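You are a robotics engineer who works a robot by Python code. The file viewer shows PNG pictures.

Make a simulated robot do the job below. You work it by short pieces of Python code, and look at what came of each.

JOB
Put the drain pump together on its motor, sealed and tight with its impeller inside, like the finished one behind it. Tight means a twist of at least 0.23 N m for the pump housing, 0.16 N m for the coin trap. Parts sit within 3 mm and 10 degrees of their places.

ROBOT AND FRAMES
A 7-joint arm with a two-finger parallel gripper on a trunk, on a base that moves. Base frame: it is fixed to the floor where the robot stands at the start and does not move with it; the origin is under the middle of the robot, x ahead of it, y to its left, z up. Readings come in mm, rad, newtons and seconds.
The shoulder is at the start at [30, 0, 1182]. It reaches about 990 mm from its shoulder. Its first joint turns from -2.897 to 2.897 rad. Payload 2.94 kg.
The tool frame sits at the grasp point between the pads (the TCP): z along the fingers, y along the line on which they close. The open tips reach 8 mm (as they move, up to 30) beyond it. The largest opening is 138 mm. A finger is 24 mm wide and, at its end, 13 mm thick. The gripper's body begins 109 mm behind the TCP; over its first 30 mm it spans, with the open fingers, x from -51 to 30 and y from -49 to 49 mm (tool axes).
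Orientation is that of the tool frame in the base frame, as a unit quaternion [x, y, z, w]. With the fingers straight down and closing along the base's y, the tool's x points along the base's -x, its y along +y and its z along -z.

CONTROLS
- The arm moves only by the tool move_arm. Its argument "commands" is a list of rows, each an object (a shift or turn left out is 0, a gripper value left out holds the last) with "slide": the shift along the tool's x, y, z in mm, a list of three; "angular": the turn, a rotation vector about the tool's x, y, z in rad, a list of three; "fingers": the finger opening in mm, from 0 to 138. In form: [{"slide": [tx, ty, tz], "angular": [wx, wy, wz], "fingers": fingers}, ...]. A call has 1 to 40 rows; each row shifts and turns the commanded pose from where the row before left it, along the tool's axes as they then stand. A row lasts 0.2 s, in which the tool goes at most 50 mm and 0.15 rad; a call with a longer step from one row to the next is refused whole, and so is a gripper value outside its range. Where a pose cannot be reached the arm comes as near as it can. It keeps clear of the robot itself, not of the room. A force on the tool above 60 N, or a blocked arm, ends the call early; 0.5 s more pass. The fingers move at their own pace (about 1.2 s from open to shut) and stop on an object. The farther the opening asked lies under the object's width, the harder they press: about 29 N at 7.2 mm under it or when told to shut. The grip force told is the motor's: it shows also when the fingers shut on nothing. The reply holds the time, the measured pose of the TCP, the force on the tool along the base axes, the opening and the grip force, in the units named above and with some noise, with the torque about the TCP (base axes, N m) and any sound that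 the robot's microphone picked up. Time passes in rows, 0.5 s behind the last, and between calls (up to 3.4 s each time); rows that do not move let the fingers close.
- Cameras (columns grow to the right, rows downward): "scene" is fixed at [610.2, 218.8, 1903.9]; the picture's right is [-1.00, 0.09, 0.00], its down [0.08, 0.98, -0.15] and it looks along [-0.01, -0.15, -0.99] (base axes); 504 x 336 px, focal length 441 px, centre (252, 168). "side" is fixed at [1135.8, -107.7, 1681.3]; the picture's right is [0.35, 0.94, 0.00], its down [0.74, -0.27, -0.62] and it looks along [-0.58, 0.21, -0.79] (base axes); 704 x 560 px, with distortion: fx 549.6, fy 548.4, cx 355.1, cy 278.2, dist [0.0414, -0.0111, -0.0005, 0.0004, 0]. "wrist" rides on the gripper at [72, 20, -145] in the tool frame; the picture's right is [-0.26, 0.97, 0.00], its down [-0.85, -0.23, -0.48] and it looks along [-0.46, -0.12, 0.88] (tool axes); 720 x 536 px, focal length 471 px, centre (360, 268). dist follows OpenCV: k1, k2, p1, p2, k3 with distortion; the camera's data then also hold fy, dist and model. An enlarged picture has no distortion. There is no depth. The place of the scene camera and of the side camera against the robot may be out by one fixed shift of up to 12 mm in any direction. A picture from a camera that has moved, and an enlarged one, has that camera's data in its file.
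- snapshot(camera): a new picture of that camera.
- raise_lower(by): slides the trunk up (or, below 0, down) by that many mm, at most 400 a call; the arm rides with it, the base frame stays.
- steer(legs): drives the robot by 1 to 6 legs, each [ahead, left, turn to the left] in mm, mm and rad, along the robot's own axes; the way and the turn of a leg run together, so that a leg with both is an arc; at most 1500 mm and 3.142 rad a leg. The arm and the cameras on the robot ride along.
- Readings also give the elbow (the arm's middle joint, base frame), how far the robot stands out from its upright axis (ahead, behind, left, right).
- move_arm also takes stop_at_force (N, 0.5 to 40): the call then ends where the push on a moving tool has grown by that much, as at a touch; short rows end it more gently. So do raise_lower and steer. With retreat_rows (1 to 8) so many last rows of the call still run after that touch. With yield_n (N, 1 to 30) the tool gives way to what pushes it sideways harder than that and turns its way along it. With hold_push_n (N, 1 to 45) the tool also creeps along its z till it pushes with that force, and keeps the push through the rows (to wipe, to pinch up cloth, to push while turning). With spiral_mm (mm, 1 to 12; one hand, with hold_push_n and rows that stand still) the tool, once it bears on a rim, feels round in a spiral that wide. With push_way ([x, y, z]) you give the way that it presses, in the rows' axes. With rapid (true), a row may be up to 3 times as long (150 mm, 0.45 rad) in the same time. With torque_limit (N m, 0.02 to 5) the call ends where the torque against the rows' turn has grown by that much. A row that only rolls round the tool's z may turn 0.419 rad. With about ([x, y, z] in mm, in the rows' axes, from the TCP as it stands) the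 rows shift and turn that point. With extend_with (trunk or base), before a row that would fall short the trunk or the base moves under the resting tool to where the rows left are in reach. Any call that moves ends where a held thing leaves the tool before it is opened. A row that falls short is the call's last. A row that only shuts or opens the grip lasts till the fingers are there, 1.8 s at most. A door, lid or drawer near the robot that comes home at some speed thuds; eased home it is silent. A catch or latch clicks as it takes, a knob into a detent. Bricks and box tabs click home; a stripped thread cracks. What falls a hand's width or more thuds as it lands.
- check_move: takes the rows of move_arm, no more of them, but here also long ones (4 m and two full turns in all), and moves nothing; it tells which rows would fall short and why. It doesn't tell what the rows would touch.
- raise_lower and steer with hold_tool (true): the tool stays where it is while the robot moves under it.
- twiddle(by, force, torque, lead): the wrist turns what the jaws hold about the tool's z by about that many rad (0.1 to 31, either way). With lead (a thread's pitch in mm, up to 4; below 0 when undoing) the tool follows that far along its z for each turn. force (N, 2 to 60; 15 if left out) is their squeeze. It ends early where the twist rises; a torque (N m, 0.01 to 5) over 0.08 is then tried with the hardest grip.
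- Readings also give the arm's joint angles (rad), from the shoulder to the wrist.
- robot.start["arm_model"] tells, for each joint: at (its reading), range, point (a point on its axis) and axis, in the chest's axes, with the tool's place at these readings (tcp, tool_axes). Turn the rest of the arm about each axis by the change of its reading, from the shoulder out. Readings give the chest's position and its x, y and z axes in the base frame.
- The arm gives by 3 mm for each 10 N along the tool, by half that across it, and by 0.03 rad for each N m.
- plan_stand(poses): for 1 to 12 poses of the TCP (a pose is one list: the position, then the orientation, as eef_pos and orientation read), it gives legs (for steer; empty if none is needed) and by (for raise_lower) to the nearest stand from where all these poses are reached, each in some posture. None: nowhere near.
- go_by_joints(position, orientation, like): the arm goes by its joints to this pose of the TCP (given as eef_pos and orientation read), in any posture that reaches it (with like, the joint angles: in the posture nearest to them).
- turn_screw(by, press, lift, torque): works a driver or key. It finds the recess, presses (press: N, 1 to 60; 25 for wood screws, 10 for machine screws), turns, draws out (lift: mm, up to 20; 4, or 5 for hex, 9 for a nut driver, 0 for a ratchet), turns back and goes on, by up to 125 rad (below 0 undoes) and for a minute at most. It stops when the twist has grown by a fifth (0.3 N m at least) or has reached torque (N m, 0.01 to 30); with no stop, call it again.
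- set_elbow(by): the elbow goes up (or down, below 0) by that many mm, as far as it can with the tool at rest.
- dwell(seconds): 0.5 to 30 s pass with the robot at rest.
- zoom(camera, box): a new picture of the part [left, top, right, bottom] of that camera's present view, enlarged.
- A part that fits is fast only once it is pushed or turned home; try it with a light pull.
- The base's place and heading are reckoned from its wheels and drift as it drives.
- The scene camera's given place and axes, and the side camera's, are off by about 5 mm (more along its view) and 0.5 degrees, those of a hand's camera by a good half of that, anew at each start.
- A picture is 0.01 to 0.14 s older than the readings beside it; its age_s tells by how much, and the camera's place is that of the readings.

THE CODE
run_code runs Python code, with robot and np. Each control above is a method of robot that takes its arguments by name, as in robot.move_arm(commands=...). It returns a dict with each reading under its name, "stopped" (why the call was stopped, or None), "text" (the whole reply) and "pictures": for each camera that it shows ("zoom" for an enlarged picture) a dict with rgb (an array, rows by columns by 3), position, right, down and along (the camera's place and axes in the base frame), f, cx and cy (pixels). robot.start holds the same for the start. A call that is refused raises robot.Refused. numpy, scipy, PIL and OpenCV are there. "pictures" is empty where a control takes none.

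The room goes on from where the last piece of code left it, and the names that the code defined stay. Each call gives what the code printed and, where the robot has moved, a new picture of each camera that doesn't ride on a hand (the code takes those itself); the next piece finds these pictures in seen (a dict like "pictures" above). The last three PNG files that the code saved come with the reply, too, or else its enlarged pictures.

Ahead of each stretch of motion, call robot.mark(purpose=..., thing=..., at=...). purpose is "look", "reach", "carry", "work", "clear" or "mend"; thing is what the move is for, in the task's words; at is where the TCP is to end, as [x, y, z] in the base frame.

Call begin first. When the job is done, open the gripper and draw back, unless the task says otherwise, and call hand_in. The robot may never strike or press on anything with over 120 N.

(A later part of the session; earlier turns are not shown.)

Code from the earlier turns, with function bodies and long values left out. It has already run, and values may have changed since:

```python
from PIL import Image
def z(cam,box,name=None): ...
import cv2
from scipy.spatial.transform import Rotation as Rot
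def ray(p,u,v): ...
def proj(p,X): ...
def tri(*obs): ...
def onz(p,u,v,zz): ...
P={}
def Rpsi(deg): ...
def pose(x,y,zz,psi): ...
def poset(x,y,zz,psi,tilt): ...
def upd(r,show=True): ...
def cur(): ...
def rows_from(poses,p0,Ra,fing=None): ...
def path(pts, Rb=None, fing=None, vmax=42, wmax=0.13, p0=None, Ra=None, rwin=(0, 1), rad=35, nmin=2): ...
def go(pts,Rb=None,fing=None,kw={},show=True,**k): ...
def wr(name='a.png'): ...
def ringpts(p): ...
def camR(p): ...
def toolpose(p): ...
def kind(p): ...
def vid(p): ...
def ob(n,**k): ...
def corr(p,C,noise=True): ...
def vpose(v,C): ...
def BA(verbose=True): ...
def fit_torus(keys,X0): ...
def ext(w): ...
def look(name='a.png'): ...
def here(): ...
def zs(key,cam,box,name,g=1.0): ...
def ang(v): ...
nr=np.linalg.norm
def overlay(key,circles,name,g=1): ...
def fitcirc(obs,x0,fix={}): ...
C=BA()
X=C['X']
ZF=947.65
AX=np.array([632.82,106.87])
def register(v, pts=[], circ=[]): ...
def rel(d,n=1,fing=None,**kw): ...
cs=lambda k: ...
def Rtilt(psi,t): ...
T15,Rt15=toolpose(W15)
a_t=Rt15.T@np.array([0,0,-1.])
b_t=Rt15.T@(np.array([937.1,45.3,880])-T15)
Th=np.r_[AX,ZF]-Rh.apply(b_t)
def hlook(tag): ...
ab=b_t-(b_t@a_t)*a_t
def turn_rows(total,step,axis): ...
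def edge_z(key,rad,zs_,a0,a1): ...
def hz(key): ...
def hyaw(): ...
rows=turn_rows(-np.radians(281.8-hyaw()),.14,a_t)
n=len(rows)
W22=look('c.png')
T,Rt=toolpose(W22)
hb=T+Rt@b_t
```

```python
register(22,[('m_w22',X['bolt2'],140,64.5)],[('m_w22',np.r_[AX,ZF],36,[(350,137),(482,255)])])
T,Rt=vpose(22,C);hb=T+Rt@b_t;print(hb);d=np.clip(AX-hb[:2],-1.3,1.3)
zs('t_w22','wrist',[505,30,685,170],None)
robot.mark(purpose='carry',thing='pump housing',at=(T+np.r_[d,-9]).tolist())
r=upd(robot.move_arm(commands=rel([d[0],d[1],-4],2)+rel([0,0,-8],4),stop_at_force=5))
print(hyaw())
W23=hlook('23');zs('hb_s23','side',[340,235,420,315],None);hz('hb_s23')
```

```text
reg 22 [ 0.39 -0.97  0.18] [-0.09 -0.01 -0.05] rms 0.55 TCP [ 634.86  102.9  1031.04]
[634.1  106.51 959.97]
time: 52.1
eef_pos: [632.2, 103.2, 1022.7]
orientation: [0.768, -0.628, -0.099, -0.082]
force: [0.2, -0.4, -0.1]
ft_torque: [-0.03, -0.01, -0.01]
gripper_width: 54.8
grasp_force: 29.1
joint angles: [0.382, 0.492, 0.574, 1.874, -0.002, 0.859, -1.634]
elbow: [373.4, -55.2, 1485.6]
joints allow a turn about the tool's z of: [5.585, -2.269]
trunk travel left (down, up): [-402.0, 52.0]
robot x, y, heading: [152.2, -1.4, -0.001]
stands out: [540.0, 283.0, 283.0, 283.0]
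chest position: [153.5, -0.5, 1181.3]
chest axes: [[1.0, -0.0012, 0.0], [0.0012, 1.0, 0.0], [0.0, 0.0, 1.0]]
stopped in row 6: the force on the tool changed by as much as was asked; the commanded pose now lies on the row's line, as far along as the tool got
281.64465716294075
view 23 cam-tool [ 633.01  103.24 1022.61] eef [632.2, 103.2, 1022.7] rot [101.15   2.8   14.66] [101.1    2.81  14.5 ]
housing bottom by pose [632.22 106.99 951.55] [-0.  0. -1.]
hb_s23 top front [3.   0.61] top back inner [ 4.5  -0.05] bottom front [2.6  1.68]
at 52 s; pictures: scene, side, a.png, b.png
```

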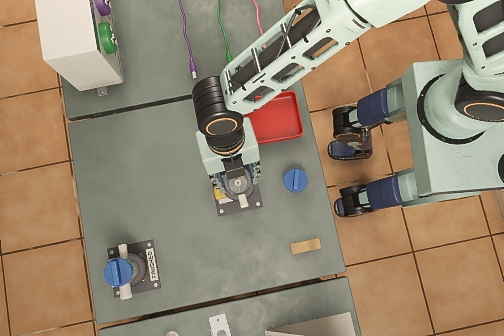

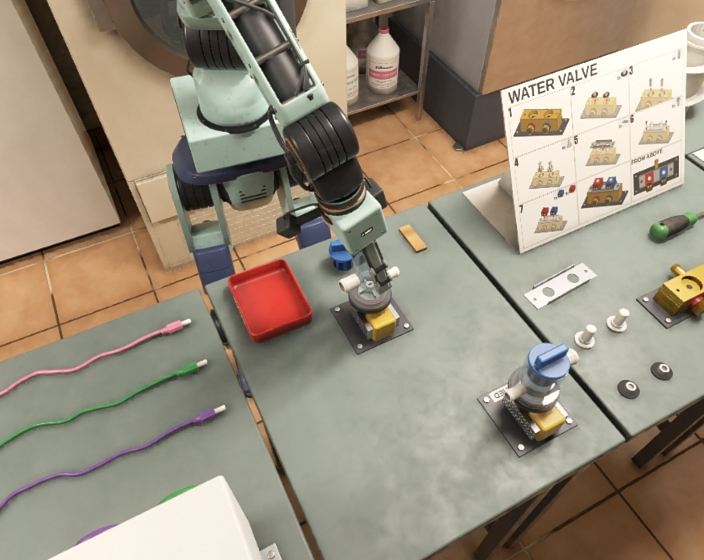

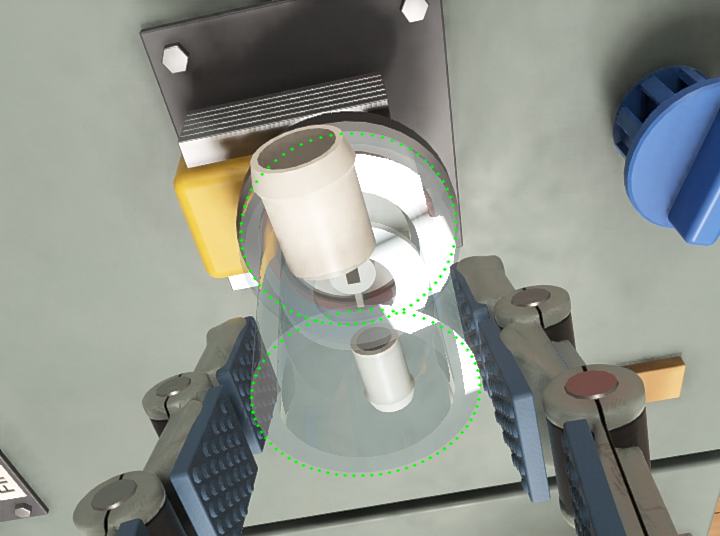

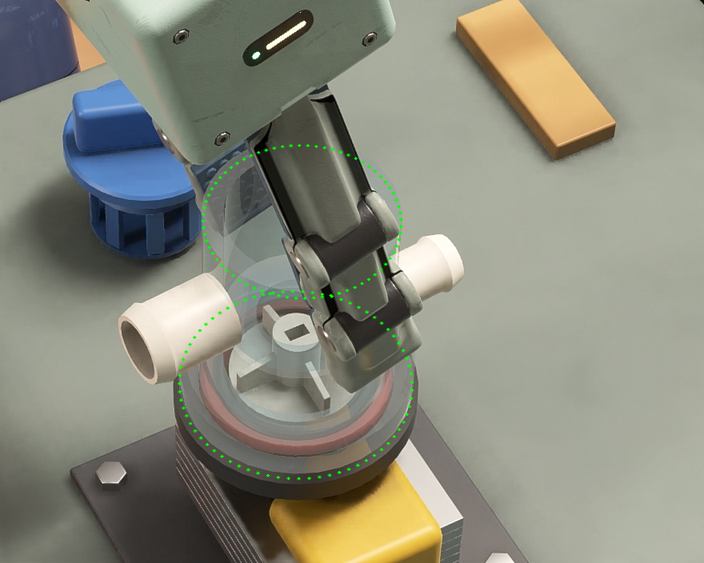

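```python
robot.mark(purpose='work',thing='pump housing',at=[632.5,110.5,1019])
rows=turn_rows(np.radians(125),.13,a_t)+turn_rows(np.radians(25),.075,a_t)
r=upd(robot.move_arm(commands=rows,about=ab.tolist(),hold_push_n=5,push_way=a_t.tolist(),torque_limit=0.14))
print(hyaw())
W24=hlook('24');zs('hb_s24','side',[340,235,420,315],None);hz('hb_s24')
```

```text
time: 57.1
eef_pos: [631.3, 110.0, 1020.1]
orientation: [0.405, 0.905, -0.054, 0.12]
force: [0.3, -1.9, 3.8]
ft_torque: [-0.03, 0.05, 0.07]
gripper_width: 54.8
grasp_force: 28.6
joint angles: [-0.627, 0.377, -0.281, 1.991, -0.223, 0.707, 1.372]
elbow: [320.8, 87.0, 1503.5]
joints allow a turn about the tool's z of: [2.793, -5.061]
trunk travel left (down, up): [-402.0, 52.0]
robot x, y, heading: [152.2, -1.4, -0.001]
stands out: [519.0, 283.0, 283.0, 283.0]
chest position: [153.3, -0.7, 1181.4]
chest axes: [[1.0, -0.0012, 0.0003], [0.0012, 1.0, 0.0003], [-0.0003, -0.0003, 1.0]]
131.98125492290154
view 24 cam-tool [ 629.85  108.49 1020.74] eef [631.3, 110.0, 1020.1] rot [-49.18  -9.9  -11.45] [-49.22  -9.99 -11.41]
housing bottom by pose [632.59 105.5  949.68] [ 0. -0. -1.]
hb_s24 top front [0.6  1.24] top back inner [0.75 1.2 ] bottom front [0.1 1.9]
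at 57 s; pictures: scene, side, a.png, b.png
```

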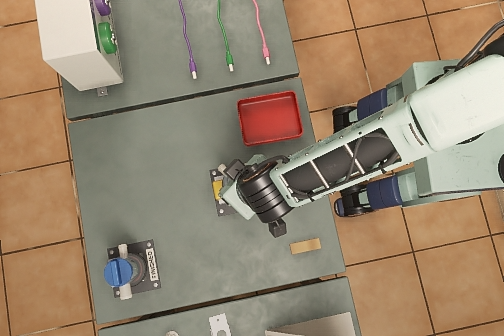

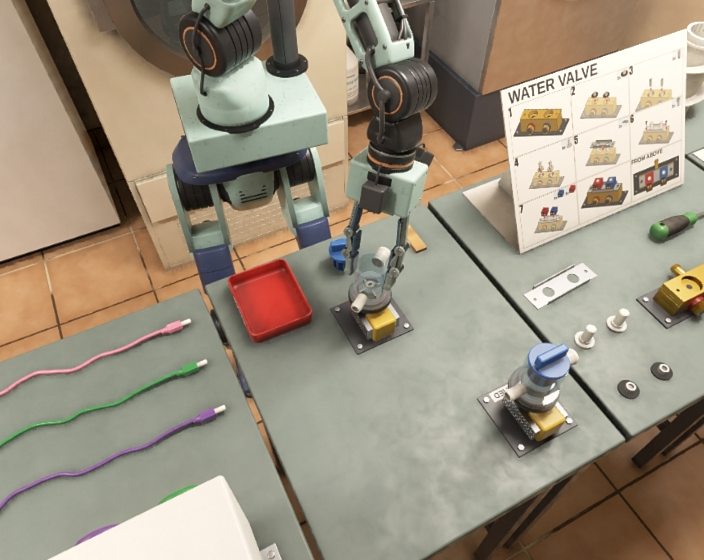

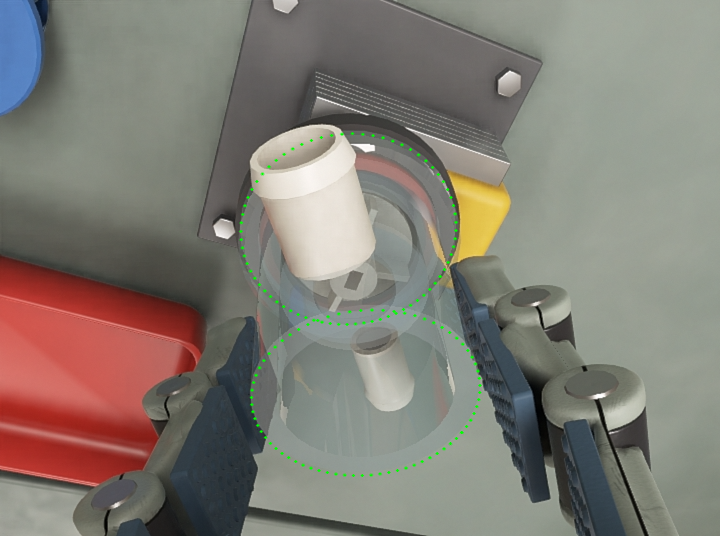

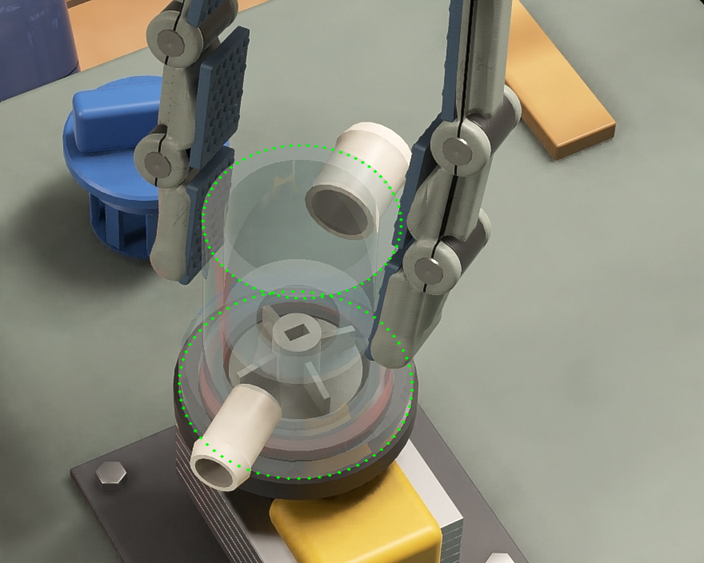

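```python
rows=turn_rows(np.radians(36),.03,a_t)
r=upd(robot.move_arm(commands=rows,about=ab.tolist(),torque_limit=0.16))
print(hyaw())
W25=hlook('25');zs('hb_s25','side',[340,235,420,315],None);hz('hb_s25')
```

```text
time: 61.6
eef_pos: [632.9, 110.4, 1019.2]
orientation: [0.666, 0.735, -0.087, 0.096]
force: [0.0, -3.6, 2.7]
ft_torque: [-0.03, 0.05, 0.07]
gripper_width: 54.8
grasp_force: 29.0
joint angles: [-0.7, 0.496, -0.393, 1.826, -0.087, 0.922, 1.871]
elbow: [342.9, 118.1, 1479.2]
joints allow a turn about the tool's z of: [2.094, -5.585]
trunk travel left (down, up): [-402.0, 52.0]
robot x, y, heading: [152.2, -1.4, -0.001]
stands out: [527.0, 283.0, 283.0, 283.0]
chest position: [153.4, -0.8, 1181.3]
chest axes: [[1.0, -0.0013, 0.0001], [0.0013, 1.0, 0.0004], [-0.0001, -0.0004, 1.0]]
95.84223464494492
view 25 cam-tool [ 631.6   110.32 1019.85] eef [632.9, 110.4, 1019.2] rot [-84.68  -1.31 -14.89] [-84.55  -1.45 -14.81]
housing bottom by pose [632.06 106.47 948.79] [ 0. -0. -1.]
hb_s25 top front [0.   1.17] top back inner [0.15 1.27] bottom front [-0.55  0.58]
at 62 s; pictures: scene, side, a.png, b.png
```

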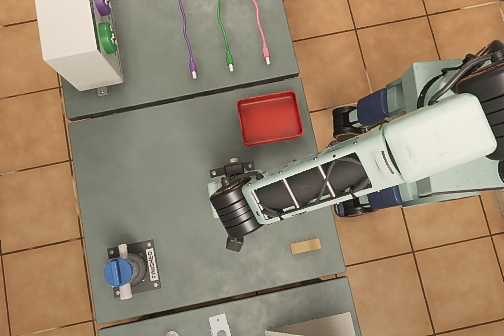

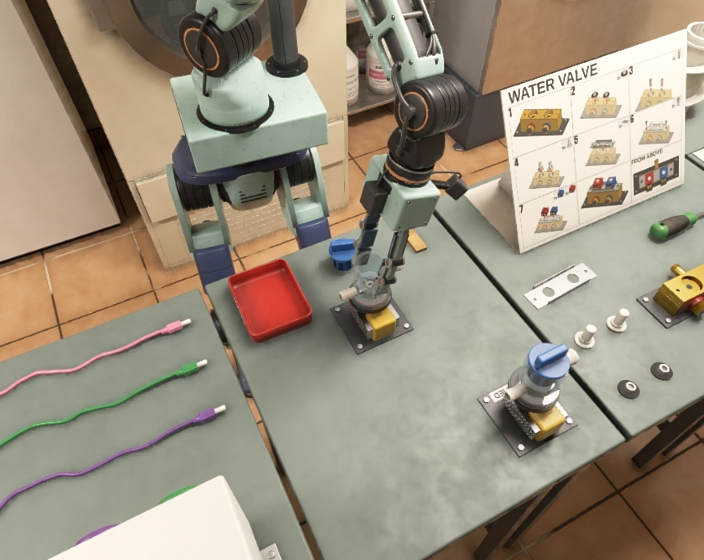

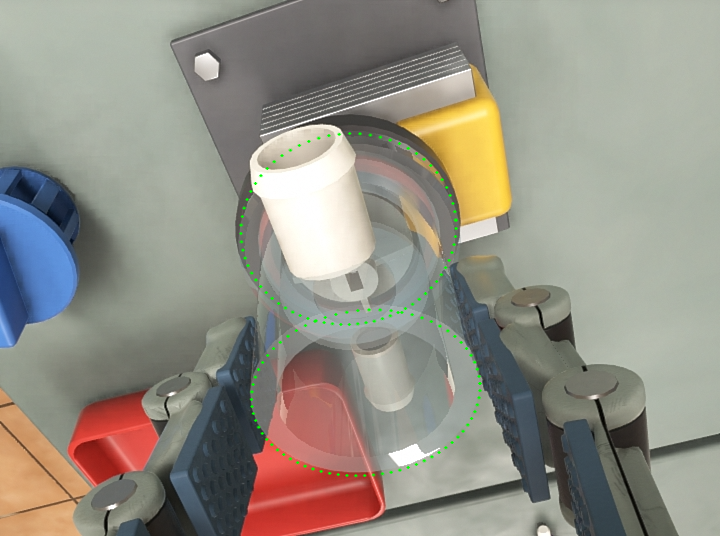

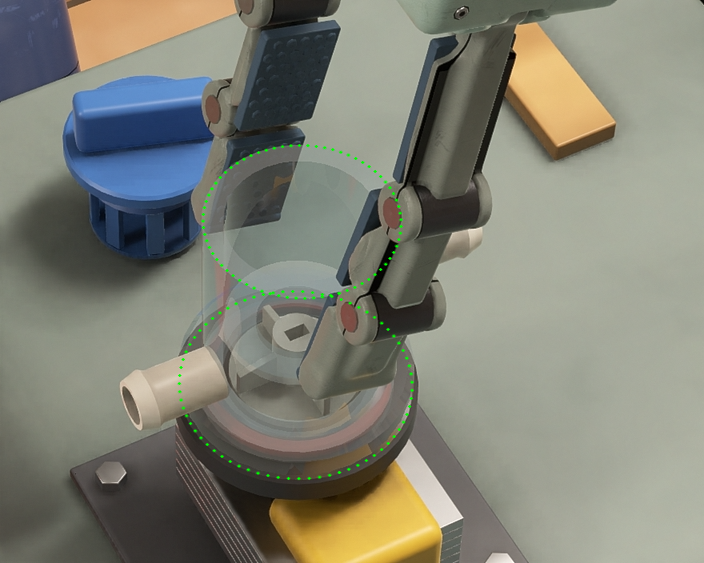

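```python
rows=turn_rows(np.radians(8),.025,a_t)
r=upd(robot.move_arm(commands=rows,about=ab.tolist(),torque_limit=0.2))
print(hyaw())
zs('hb_s26','side',[340,235,420,315],'a.png');hz('hb_s26')
```

```text
time: 62.9
eef_pos: [633.3, 110.4, 1019.0]
orientation: [0.715, 0.687, -0.095, 0.09]
force: [2.2, -4.1, 3.2]
ft_torque: [-0.04, 0.07, 0.04]
gripper_width: 54.8
grasp_force: 29.0
joint angles: [-0.705, 0.522, -0.414, 1.791, -0.051, 0.965, 1.969]
elbow: [345.8, 123.6, 1477.6]
joints allow a turn about the tool's z of: [1.92, -5.76]
trunk travel left (down, up): [-402.0, 52.0]
robot x, y, heading: [152.2, -1.4, -0.001]
stands out: [531.0, 283.0, 283.0, 283.0]
chest position: [153.6, -0.8, 1181.3]
chest axes: [[1.0, -0.0013, -0.0001], [0.0013, 1.0, 0.0005], [0.0001, -0.0005, 1.0]]
87.9015918057355
hb_s26 top front [-0.15  1.04] top back inner [0.   1.54] bottom front [-0.55  0.54]
at 63 s; pictures: scene, side, a.png
```

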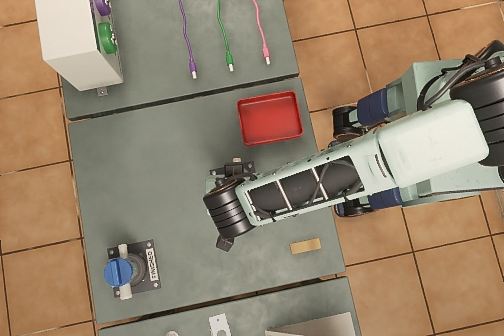

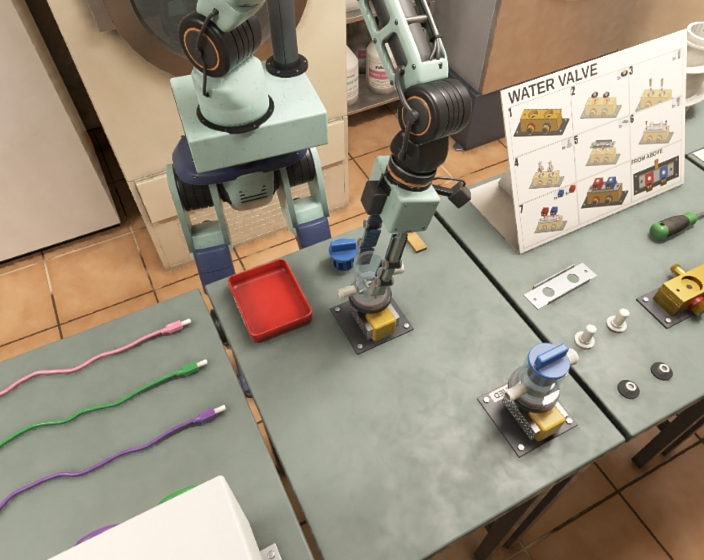

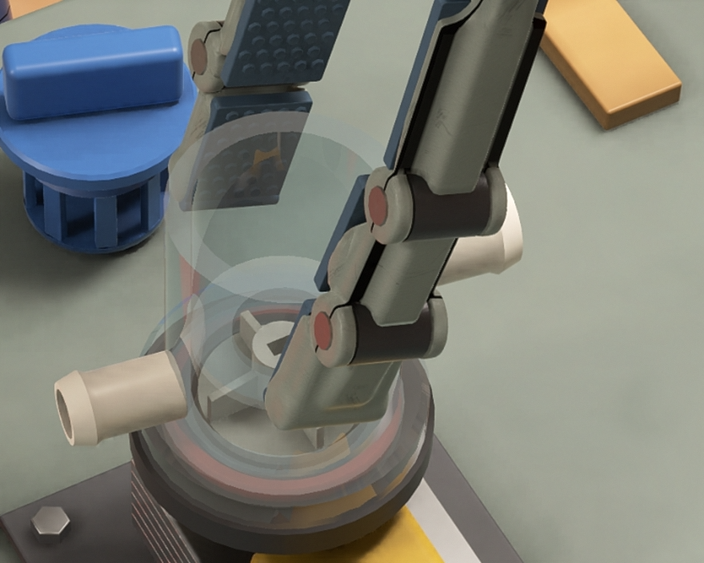

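```python
rows=turn_rows(np.radians(90),.04,a_t)
for row in rows: row['slide']=(a_t*1.0/len(rows)).tolist()
r=upd(robot.move_arm(commands=rows,about=ab.tolist(),torque_limit=0.15))
print(hyaw())
W27=hlook('27');zs('hb_s27','side',[340,235,420,315],None);hz('hb_s27')
```

```text
time: 64.1
eef_pos: [633.8, 111.7, 1019.5]
orientation: [0.744, 0.656, -0.098, 0.085]
force: [0.3, -0.5, -0.9]
ft_torque: [0.09, -0.1, 0.03]
gripper_width: 54.8
grasp_force: 29.2
joint angles: [-0.707, 0.538, -0.429, 1.77, -0.026, 0.991, 2.032]
elbow: [355.0, 123.9, 1477.7]
joints allow a turn about the tool's z of: [1.745, -5.934]
trunk travel left (down, up): [-402.0, 52.0]
robot x, y, heading: [152.2, -1.4, -0.001]
stands out: [537.0, 283.0, 283.0, 283.0]
chest position: [153.5, -0.3, 1181.3]
chest axes: [[1.0, -0.0011, 0.0], [0.0011, 1.0, 0.0], [0.0, 0.0, 1.0]]
stopped in row 4: the torque grew by the amount asked; the commanded pose is now the measured one
82.99414608965007
view 26 cam-tool [ 632.54  110.35 1018.37] eef [633.8, 111.7, 1019.5] rot [-97.04   1.85 -14.98] [-96.94   1.96 -14.78]
housing bottom by pose [632.29 106.3  947.32] [ 0. -0. -1.]
hb_s27 top front [-0.25  0.87] top back inner [-0.1   1.71] bottom front [-0.5   0.54]
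at 64 s; pictures: scene, side, a.png, b.png
```

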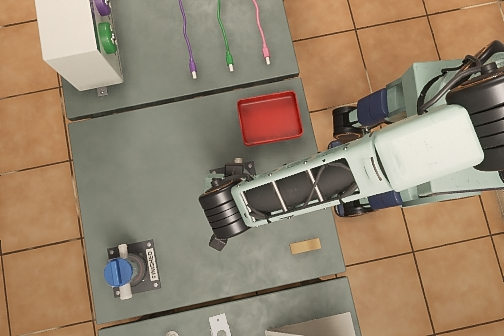

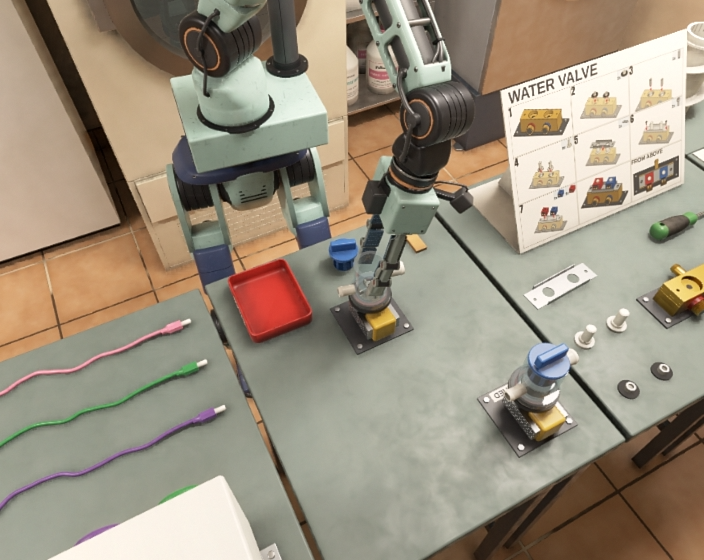

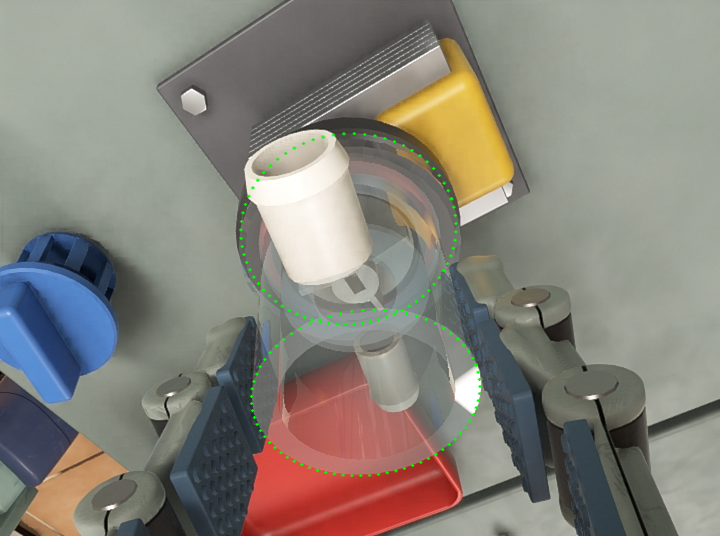

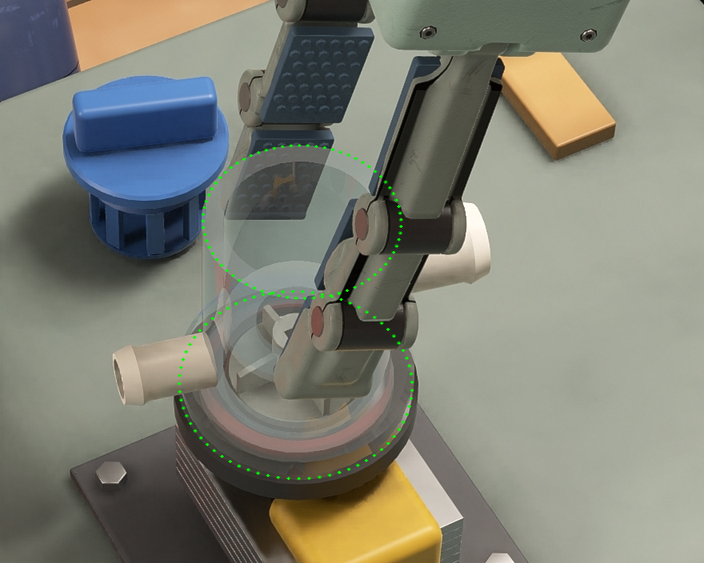

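```python
def nozzle_overlay(key,yaw,name,z0=ZF,c=AX):
    q=cs(key);im=P[key]['rgb'].copy();u=np.array([np.cos(np.radians(yaw)),np.sin(np.radians(yaw)),0]);w=np.cross([0,0,1],u)
    for L,h,rr in ((-53,21.7,8),(53,50,11)):
        a=np.linspace(0,2*np.pi,37);pts=np.r_[c,z0+h]+L*u+rr*(np.outer(np.cos(a),w)+np.outer(np.sin(a),[0,0,1]))
        for uu,vv in proj(q,pts): cv2.circle(im,(int(round((uu-.5)*16)),int(round((vv-.5)*16))),14,(0,255,0),-1,cv2.LINE_AA,4)
    Image.fromarray(im).save(name)
nozzle_overlay('hb_s27',85,'a.png');nozzle_overlay('hb_s26',87.9,'b.png');nozzle_overlay('f_side',96.8,'c.png',948.2,np.array([875.6,266.9]))
```

```text
at 64 s; pictures: a.png, b.png, c.png
```

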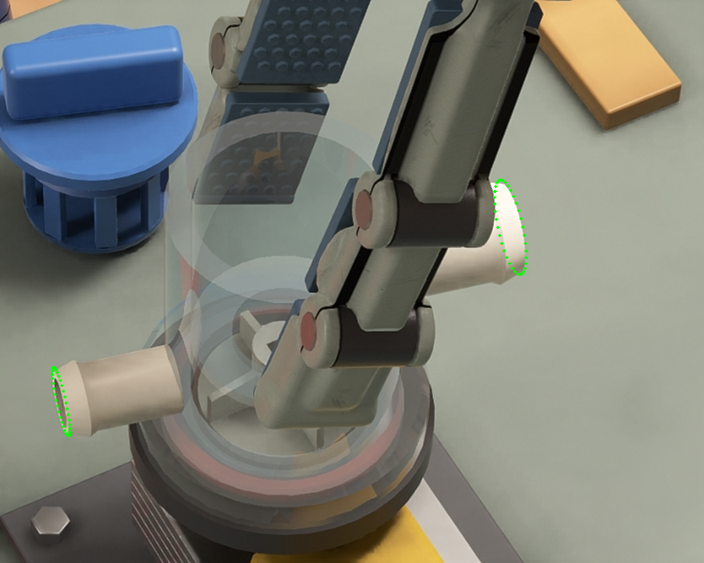

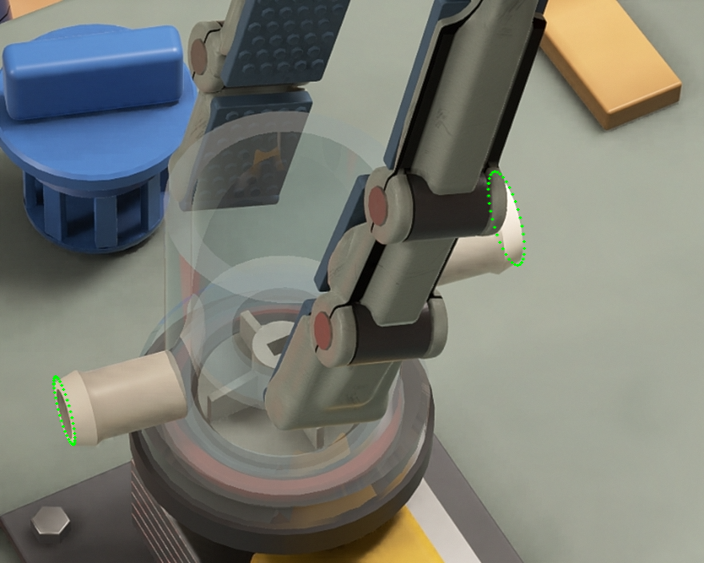

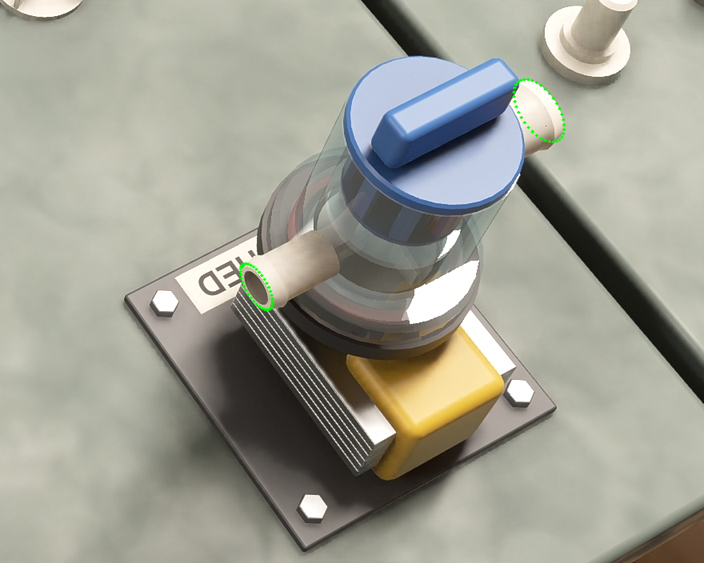

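```python
r=upd(robot.move_arm(commands=turn_rows(.022,.011,a_t),about=ab.tolist()))
print(hyaw())
zs('hb_s28','side',[340,235,420,315],None);nozzle_overlay('hb_s28',85,'a.png')
```

```text
time: 64.8
eef_pos: [633.9, 111.7, 1019.5]
orientation: [0.752, 0.647, -0.099, 0.085]
force: [1.1, 0.0, 2.3]
ft_torque: [0.02, 0.45, 0.02]
gripper_width: 54.8
grasp_force: 28.9
joint angles: [-0.707, 0.541, -0.431, 1.763, -0.019, 0.998, 2.049]
elbow: [354.6, 129.4, 1471.4]
joints allow a turn about the tool's z of: [1.745, -5.934]
trunk travel left (down, up): [-402.0, 52.0]
robot x, y, heading: [152.2, -1.4, -0.001]
stands out: [538.0, 283.0, 283.0, 283.0]
chest position: [153.5, -0.5, 1181.3]
chest axes: [[1.0, -0.0013, 0.0], [0.0013, 1.0, 0.0], [0.0, 0.0, 1.0]]
81.6170433629373
at 65 s; pictures: scene, side, a.png
```

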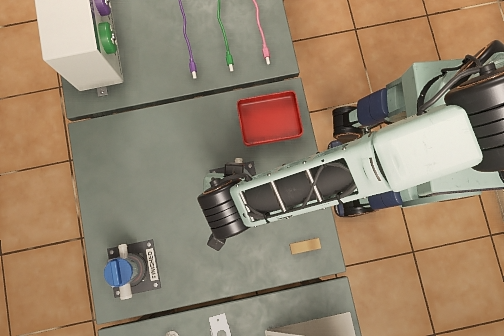

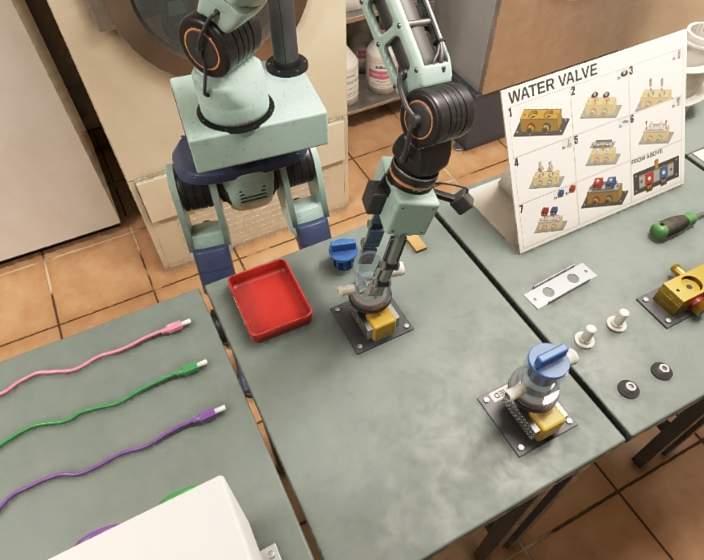

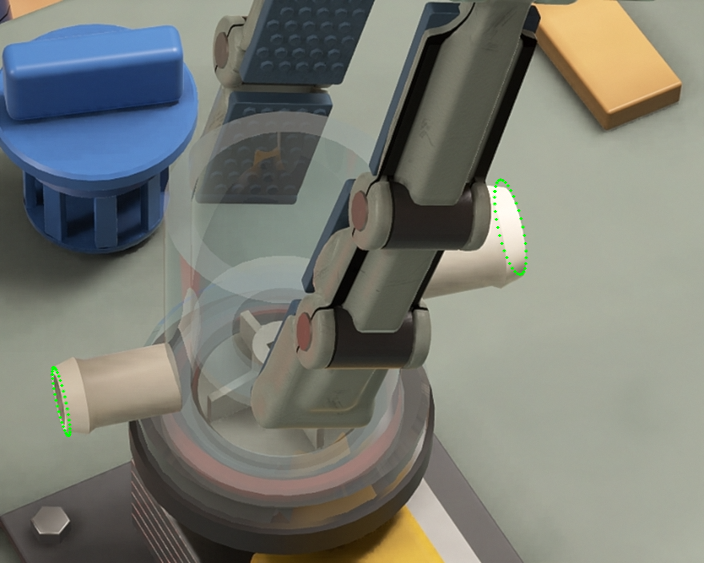

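```python
for i in range(3):
    r=upd(robot.dwell(seconds=0.5),False);print(r['force'],r.get('mean force'),r['ft_torque'],r['gripper_width'],r['grasp_force'],round(hyaw(),2))
print(r['text'])
W29=hlook('29');zs('hb_s29','side',[340,235,420,315],None);nozzle_overlay('hb_s29',84,'c.png');hz('hb_s29')
```

```text
[-0.4, -0.8, -0.6] [-0.36, 0.04, -0.3] [-0.04, -0.44, -0.01] 54.8 28.8 81.53
[0.9, -0.4, 1.4] [-0.19, -0.07, -0.11] [0.04, 0.48, -0.07] 54.8 29.4 81.53
[-0.7, 0.4, -1.2] [0.06, -0.03, -0.32] [-0.11, -0.62, 0.02] 54.8 28.5 81.53
time: 66.3
eef_pos: [633.9, 111.7, 1019.4]
orientation: [0.752, 0.646, -0.099, 0.085]
force: [-0.7, 0.4, -1.2]
mean force: [0.06, -0.03, -0.32]
ft_torque: [-0.11, -0.62, 0.02]
gripper_width: 54.8
grasp_force: 28.5
joint angles: [-0.709, 0.541, -0.433, 1.763, -0.019, 0.998, 2.051]
elbow: [354.6, 129.4, 1471.4]
trunk travel left (down, up): [-402.0, 52.0]
robot x, y, heading: [152.2, -1.4, -0.001]
stands out: [538.0, 283.0, 283.0, 283.0]
chest position: [153.5, -0.4, 1181.3]
chest axes: [[1.0, -0.0012, 0.0], [0.0012, 1.0, 0.0], [0.0, 0.0, 1.0]]
view 27 cam-tool [ 633.07  111.78 1019.08] eef [633.9, 111.7, 1019.4] rot [-98.42   2.22 -14.99] [-98.38   2.24 -14.83]
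housing bottom by pose [632.71 107.65 948.03] [ 0.   -0.01 -1.  ]
hb_s29 top front [-0.3   0.86] top back inner [-0.1   1.72] bottom front [-0.5   0.57]
at 66 s; pictures: scene, side, a.png, b.png, c.png
```

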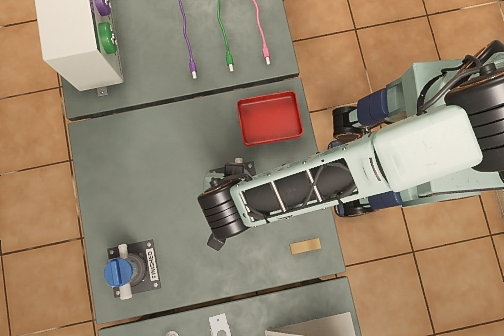

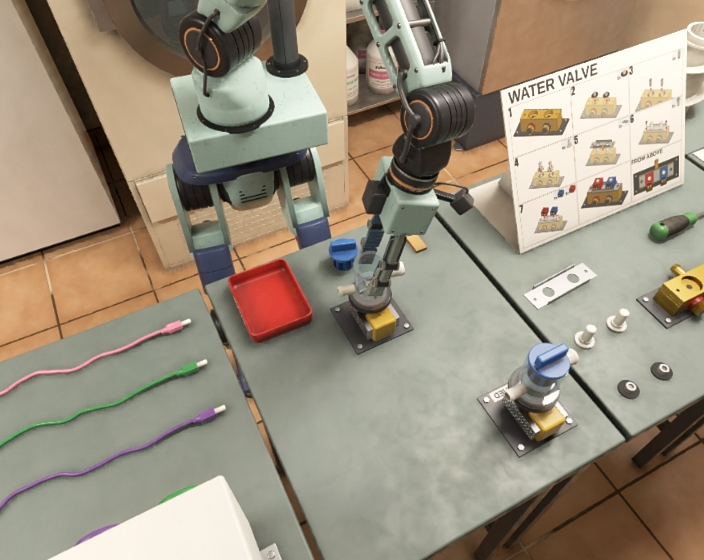

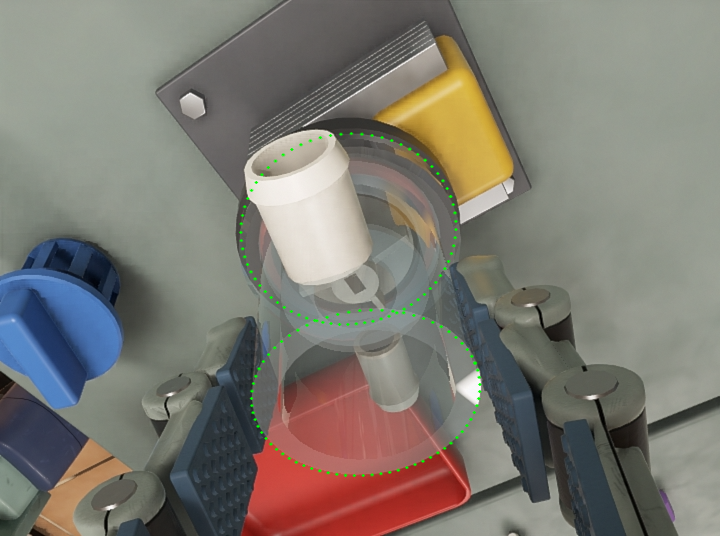

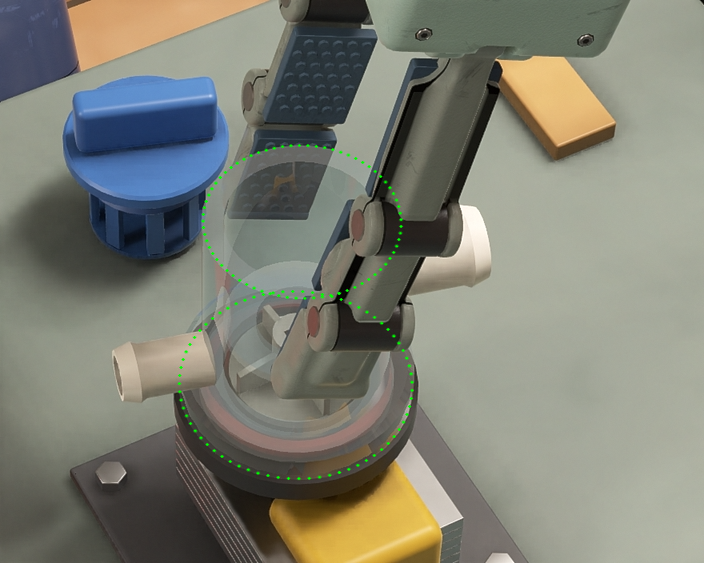

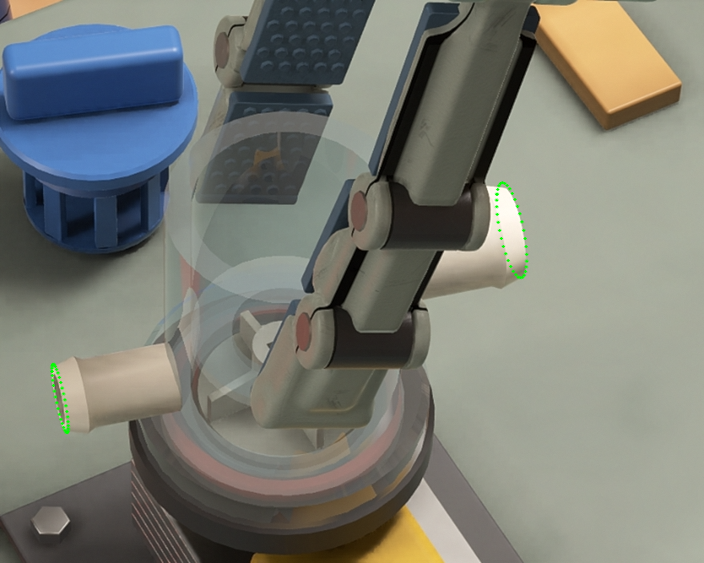

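```python
r=upd(robot.move_arm(commands=turn_rows(.024,.012,a_t),about=ab.tolist()))
print(hyaw())
zs('hb_s30','side',[340,235,420,315],None);nozzle_overlay('hb_s30',83.5,'a.png');zs('h_w30','wrist',[190,0,530,370],'b.png')
```

```text
time: 67.1
eef_pos: [634.0, 111.6, 1019.4]
orientation: [0.753, 0.644, -0.1, 0.085]
force: [-0.2, 0.9, -0.3]
ft_torque: [-0.04, -0.25, 0.49]
gripper_width: 54.8
grasp_force: 28.9
joint angles: [-0.707, 0.543, -0.433, 1.761, -0.016, 1.0, 2.053]
elbow: [354.9, 126.5, 1470.3]
joints allow a turn about the tool's z of: [1.745, -5.934]
trunk travel left (down, up): [-402.0, 52.0]
robot x, y, heading: [152.2, -1.4, -0.001]
stands out: [539.0, 283.0, 283.0, 283.0]
chest position: [153.5, -0.2, 1181.3]
chest axes: [[1.0, -0.0011, 0.0001], [0.0011, 1.0, -0.0002], [-0.0001, 0.0002, 1.0]]
81.27493513327937
at 67 s; pictures: scene, side, a.png, b.png
```

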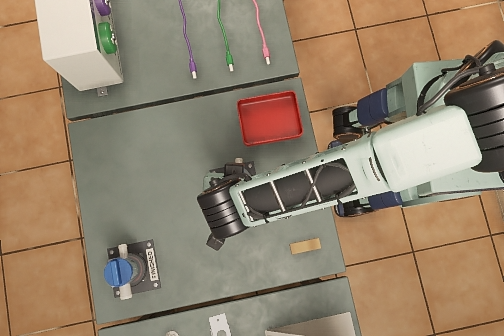

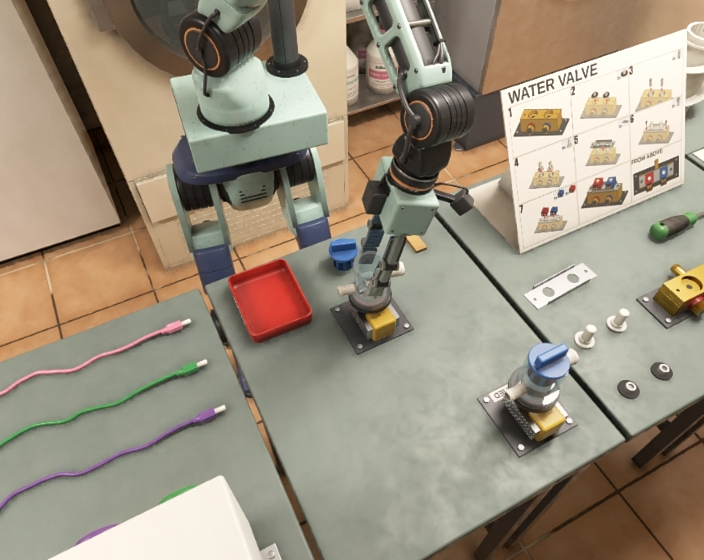

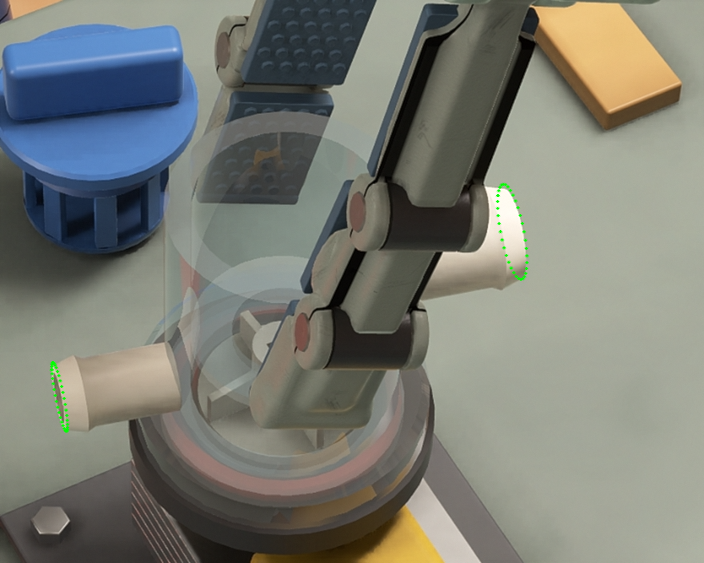

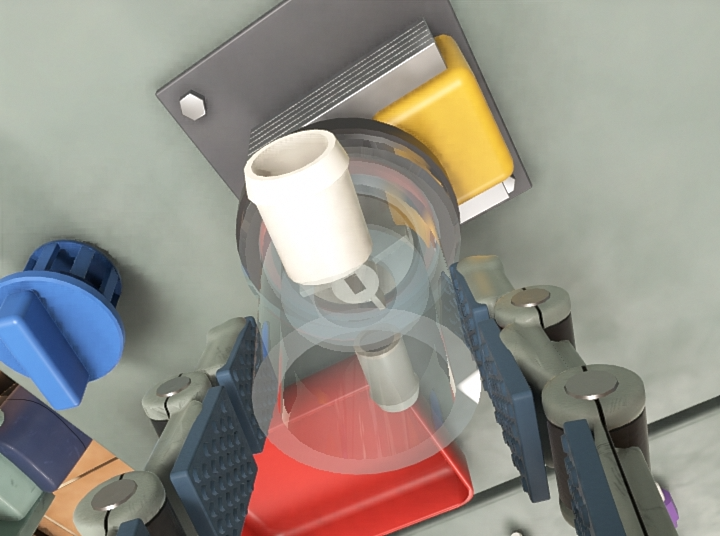

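```python
SLIP=2.3
robot.mark(purpose='mend',thing='pump housing',at=[634.3,103.6,1029])
tot=295.8-SLIP-80.2
rows=turn_rows(-.06,.06,a_t)+turn_rows(-np.radians(tot)+.06,.145,a_t)
for row in rows: row['slide']=(-a_t*(3.3+.8)*nr(row['angular'])/np.radians(tot)).tolist()
rows+=[{'slide':(-a_t*3).tolist()},{'slide':(-a_t*4).tolist()}]
print(len(rows),robot.check_move(commands=rows)['text'])
r=upd(robot.move_arm(commands=rows,about=ab.tolist(),stop_at_force=14))
print(hyaw()+SLIP)
W31=look('c.png');T,Rt=toolpose(W31);hb=T+Rt@b_t;print(hb,np.round(Rt@a_t,4).tolist())
zs('m_w31','wrist',[190,0,530,370],None);zs('hb_s31','side',[340,235,420,315],None)
overlay('m_w31',[(hb,34.2),(hb-75*(Rt@a_t),27.3),([*AX,ZF],36)]+[(X['bolt%d'%i],4) for i in (1,2,3,4)],'a.png');overlay('hb_s31',[(hb,34.2),(hb-75*(Rt@a_t),27.3)],'b.png')
nozzle_overlay('hb_s31',hyaw()+SLIP,'c.png',hb[2],hb[:2])
```

```text
29 every row is in reach
time: 73.4
eef_pos: [634.5, 103.2, 1028.3]
orientation: [0.83, -0.544, -0.105, -0.07]
force: [-0.7, 0.1, -0.9]
ft_torque: [0.02, 0.02, 0.04]
gripper_width: 54.8
grasp_force: 28.4
joint angles: [0.374, 0.518, 0.588, 1.815, -0.04, 0.946, -1.796]
elbow: [380.1, -56.3, 1481.5]
joints allow a turn about the tool's z of: [5.76, -2.094]
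trunk travel left (down, up): [-402.0, 52.0]
robot x, y, heading: [152.2, -1.4, -0.001]
stands out: [553.0, 283.0, 283.0, 283.0]
chest position: [153.6, -0.4, 1181.3]
chest axes: [[1.0, -0.0012, -0.0001], [0.0012, 1.0, 0.0], [0.0001, 0.0, 1.0]]
296.00414515579394
view 28 cam-tool [ 633.    103.27 1028.2 ] eef [634.5, 103.2, 1028.3] rot [112.71   5.65  13.48] [112.86   5.63  13.38]
[631.55 106.39 957.11] [0.0004, -0.0044, -1.0]
at 73 s; pictures: scene, side, a.png, b.png, c.png
```

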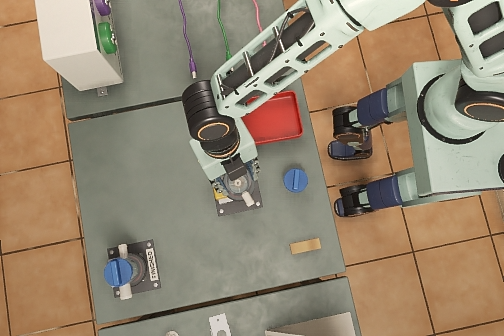

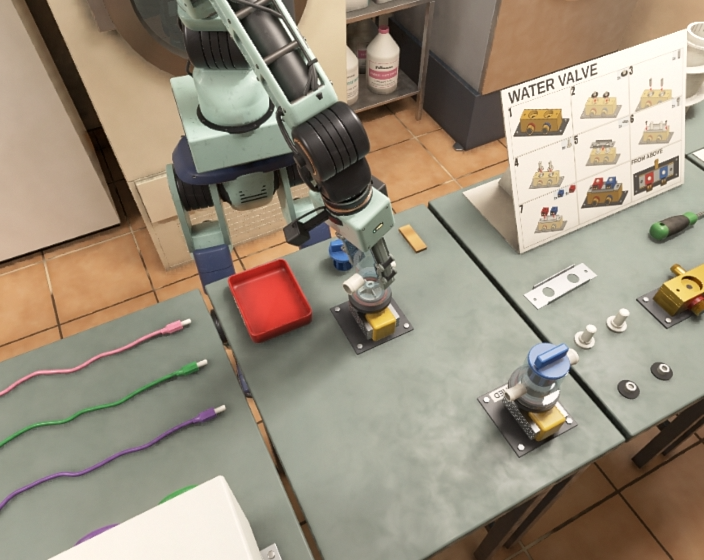

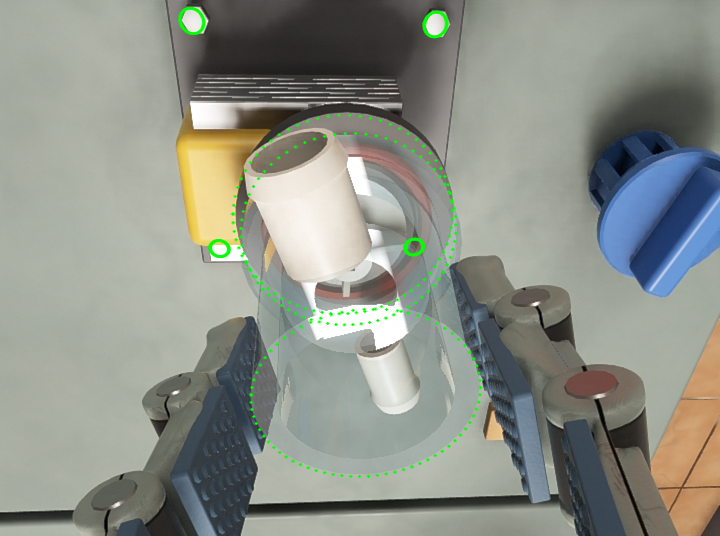

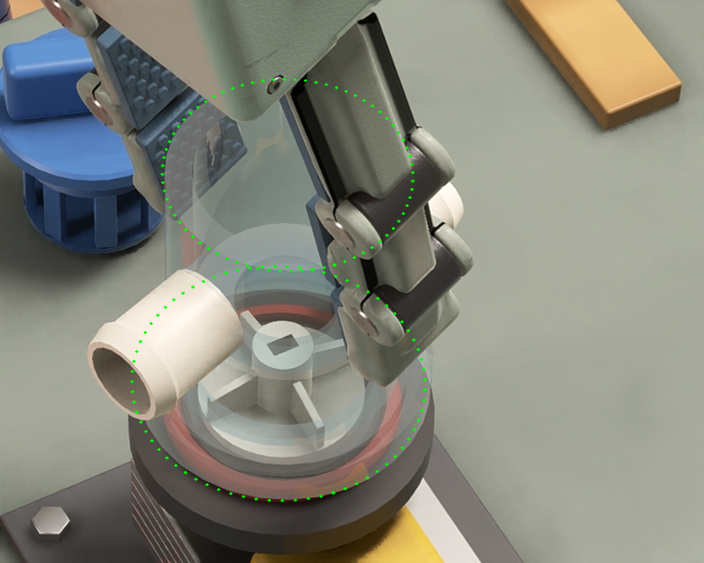

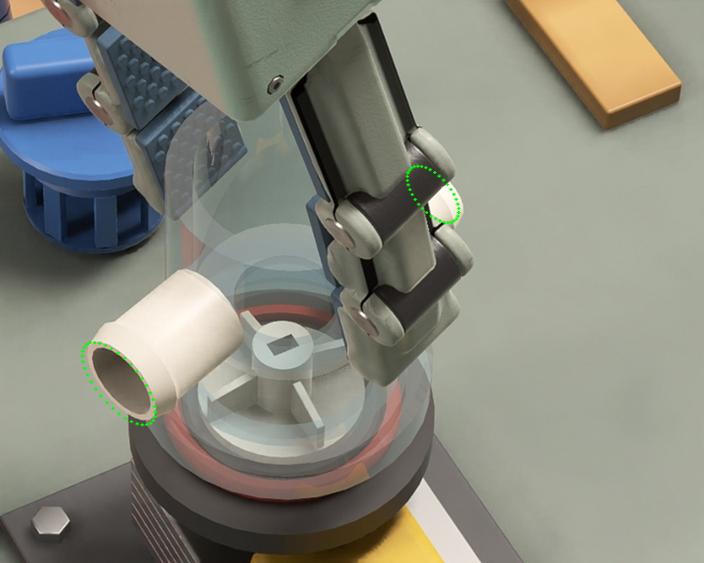

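```python
robot.mark(purpose='carry',thing='pump housing',at=[634.3,103.6,1022])
r=upd(robot.move_arm(commands=rel([.6,-.4,-2.5])+rel([0,0,-7],4),stop_at_force=5))
y0=hyaw();print(y0+SLIP)
zs('hb_s32','side',[340,235,420,315],None);hz('hb_s32');nozzle_overlay('hb_s32',y0+SLIP,'c.png',ZF+3.2)
g=edge_z('hb_s32',34.2,ZF+np.arange(-2,6,.05),-50,-15)[0]-ZF
if r['stopped'] and abs(g-2.6)<.4:
    robot.mark(purpose='work',thing='pump housing',at=[632.5,110.5,1019])
    rows=turn_rows(.06,.06,a_t)+turn_rows(np.radians(186)-.06,.14,a_t)+turn_rows(np.radians(9),.06,a_t)
    r=upd(robot.move_arm(commands=rows,about=ab.tolist(),hold_push_n=5,push_way=a_t.tolist(),torque_limit=0.2))
    print(hyaw()+SLIP,y0-hyaw())
    W33=hlook('33');zs('hb_s33','side',[340,235,420,315],None);hz('hb_s33');nozzle_overlay('hb_s33',hyaw()+SLIP,'b.png')
```

```text
time: 74.9
eef_pos: [634.7, 103.0, 1023.2]
orientation: [0.829, -0.545, -0.105, -0.071]
force: [-0.5, -0.4, -0.7]
ft_torque: [-0.05, -0.01, 0.0]
gripper_width: 54.8
grasp_force: 29.2
joint angles: [0.372, 0.529, 0.586, 1.82, -0.044, 0.932, -1.796]
elbow: [382.3, -60.6, 1477.4]
joints allow a turn about the tool's z of: [5.76, -2.094]
trunk travel left (down, up): [-402.0, 52.0]
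robot x, y, heading: [152.2, -1.5, -0.001]
stands out: [553.0, 283.0, 283.0, 283.0]
chest position: [153.8, -0.6, 1181.3]
chest axes: [[1.0, -0.0013, -0.0003], [0.0013, 1.0, 0.0002], [0.0003, -0.0002, 1.0]]
stopped in row 5: the force on the tool changed by as much as was asked; the commanded pose now lies on the row's line, as far along as the tool got
295.8347227213575
hb_s32 top front [3.05 1.15] top back inner [5.95 0.08] bottom front [2.6  1.76]
time: 80.6
eef_pos: [631.1, 110.3, 1019.8]
orientation: [0.647, 0.751, -0.087, 0.099]
force: [-0.5, 0.0, 4.5]
ft_torque: [-0.04, 0.1, 0.03]
gripper_width: 54.8
grasp_force: 28.8
joint angles: [-0.712, 0.49, -0.403, 1.838, -0.091, 0.904, 1.827]
elbow: [343.7, 119.6, 1484.4]
joints allow a turn about the tool's z of: [2.094, -5.585]
trunk travel left (down, up): [-402.0, 52.0]
robot x, y, heading: [152.2, -1.4, -0.001]
stands out: [527.0, 283.0, 283.0, 283.0]
chest position: [153.2, -0.4, 1181.4]
chest axes: [[1.0, -0.0012, 0.0004], [0.0012, 1.0, 0.0], [-0.0004, 0.0, 1.0]]
100.99361709588855 194.8411056254689
view 29 cam-tool [ 632.38  109.95 1018.94] eef [631.1, 110.3, 1019.8] rot [-81.91  -1.99 -15.06] [-81.76  -2.07 -15.01]
housing bottom by pose [632.95 105.81 947.89] [ 0.   -0.01 -1.  ]
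hb_s33 top front [0.15 1.25] top back inner [0.25 1.26] bottom front [-0.4   2.19]
at 81 s; pictures: scene, side, c.png, a.png, b.png
```

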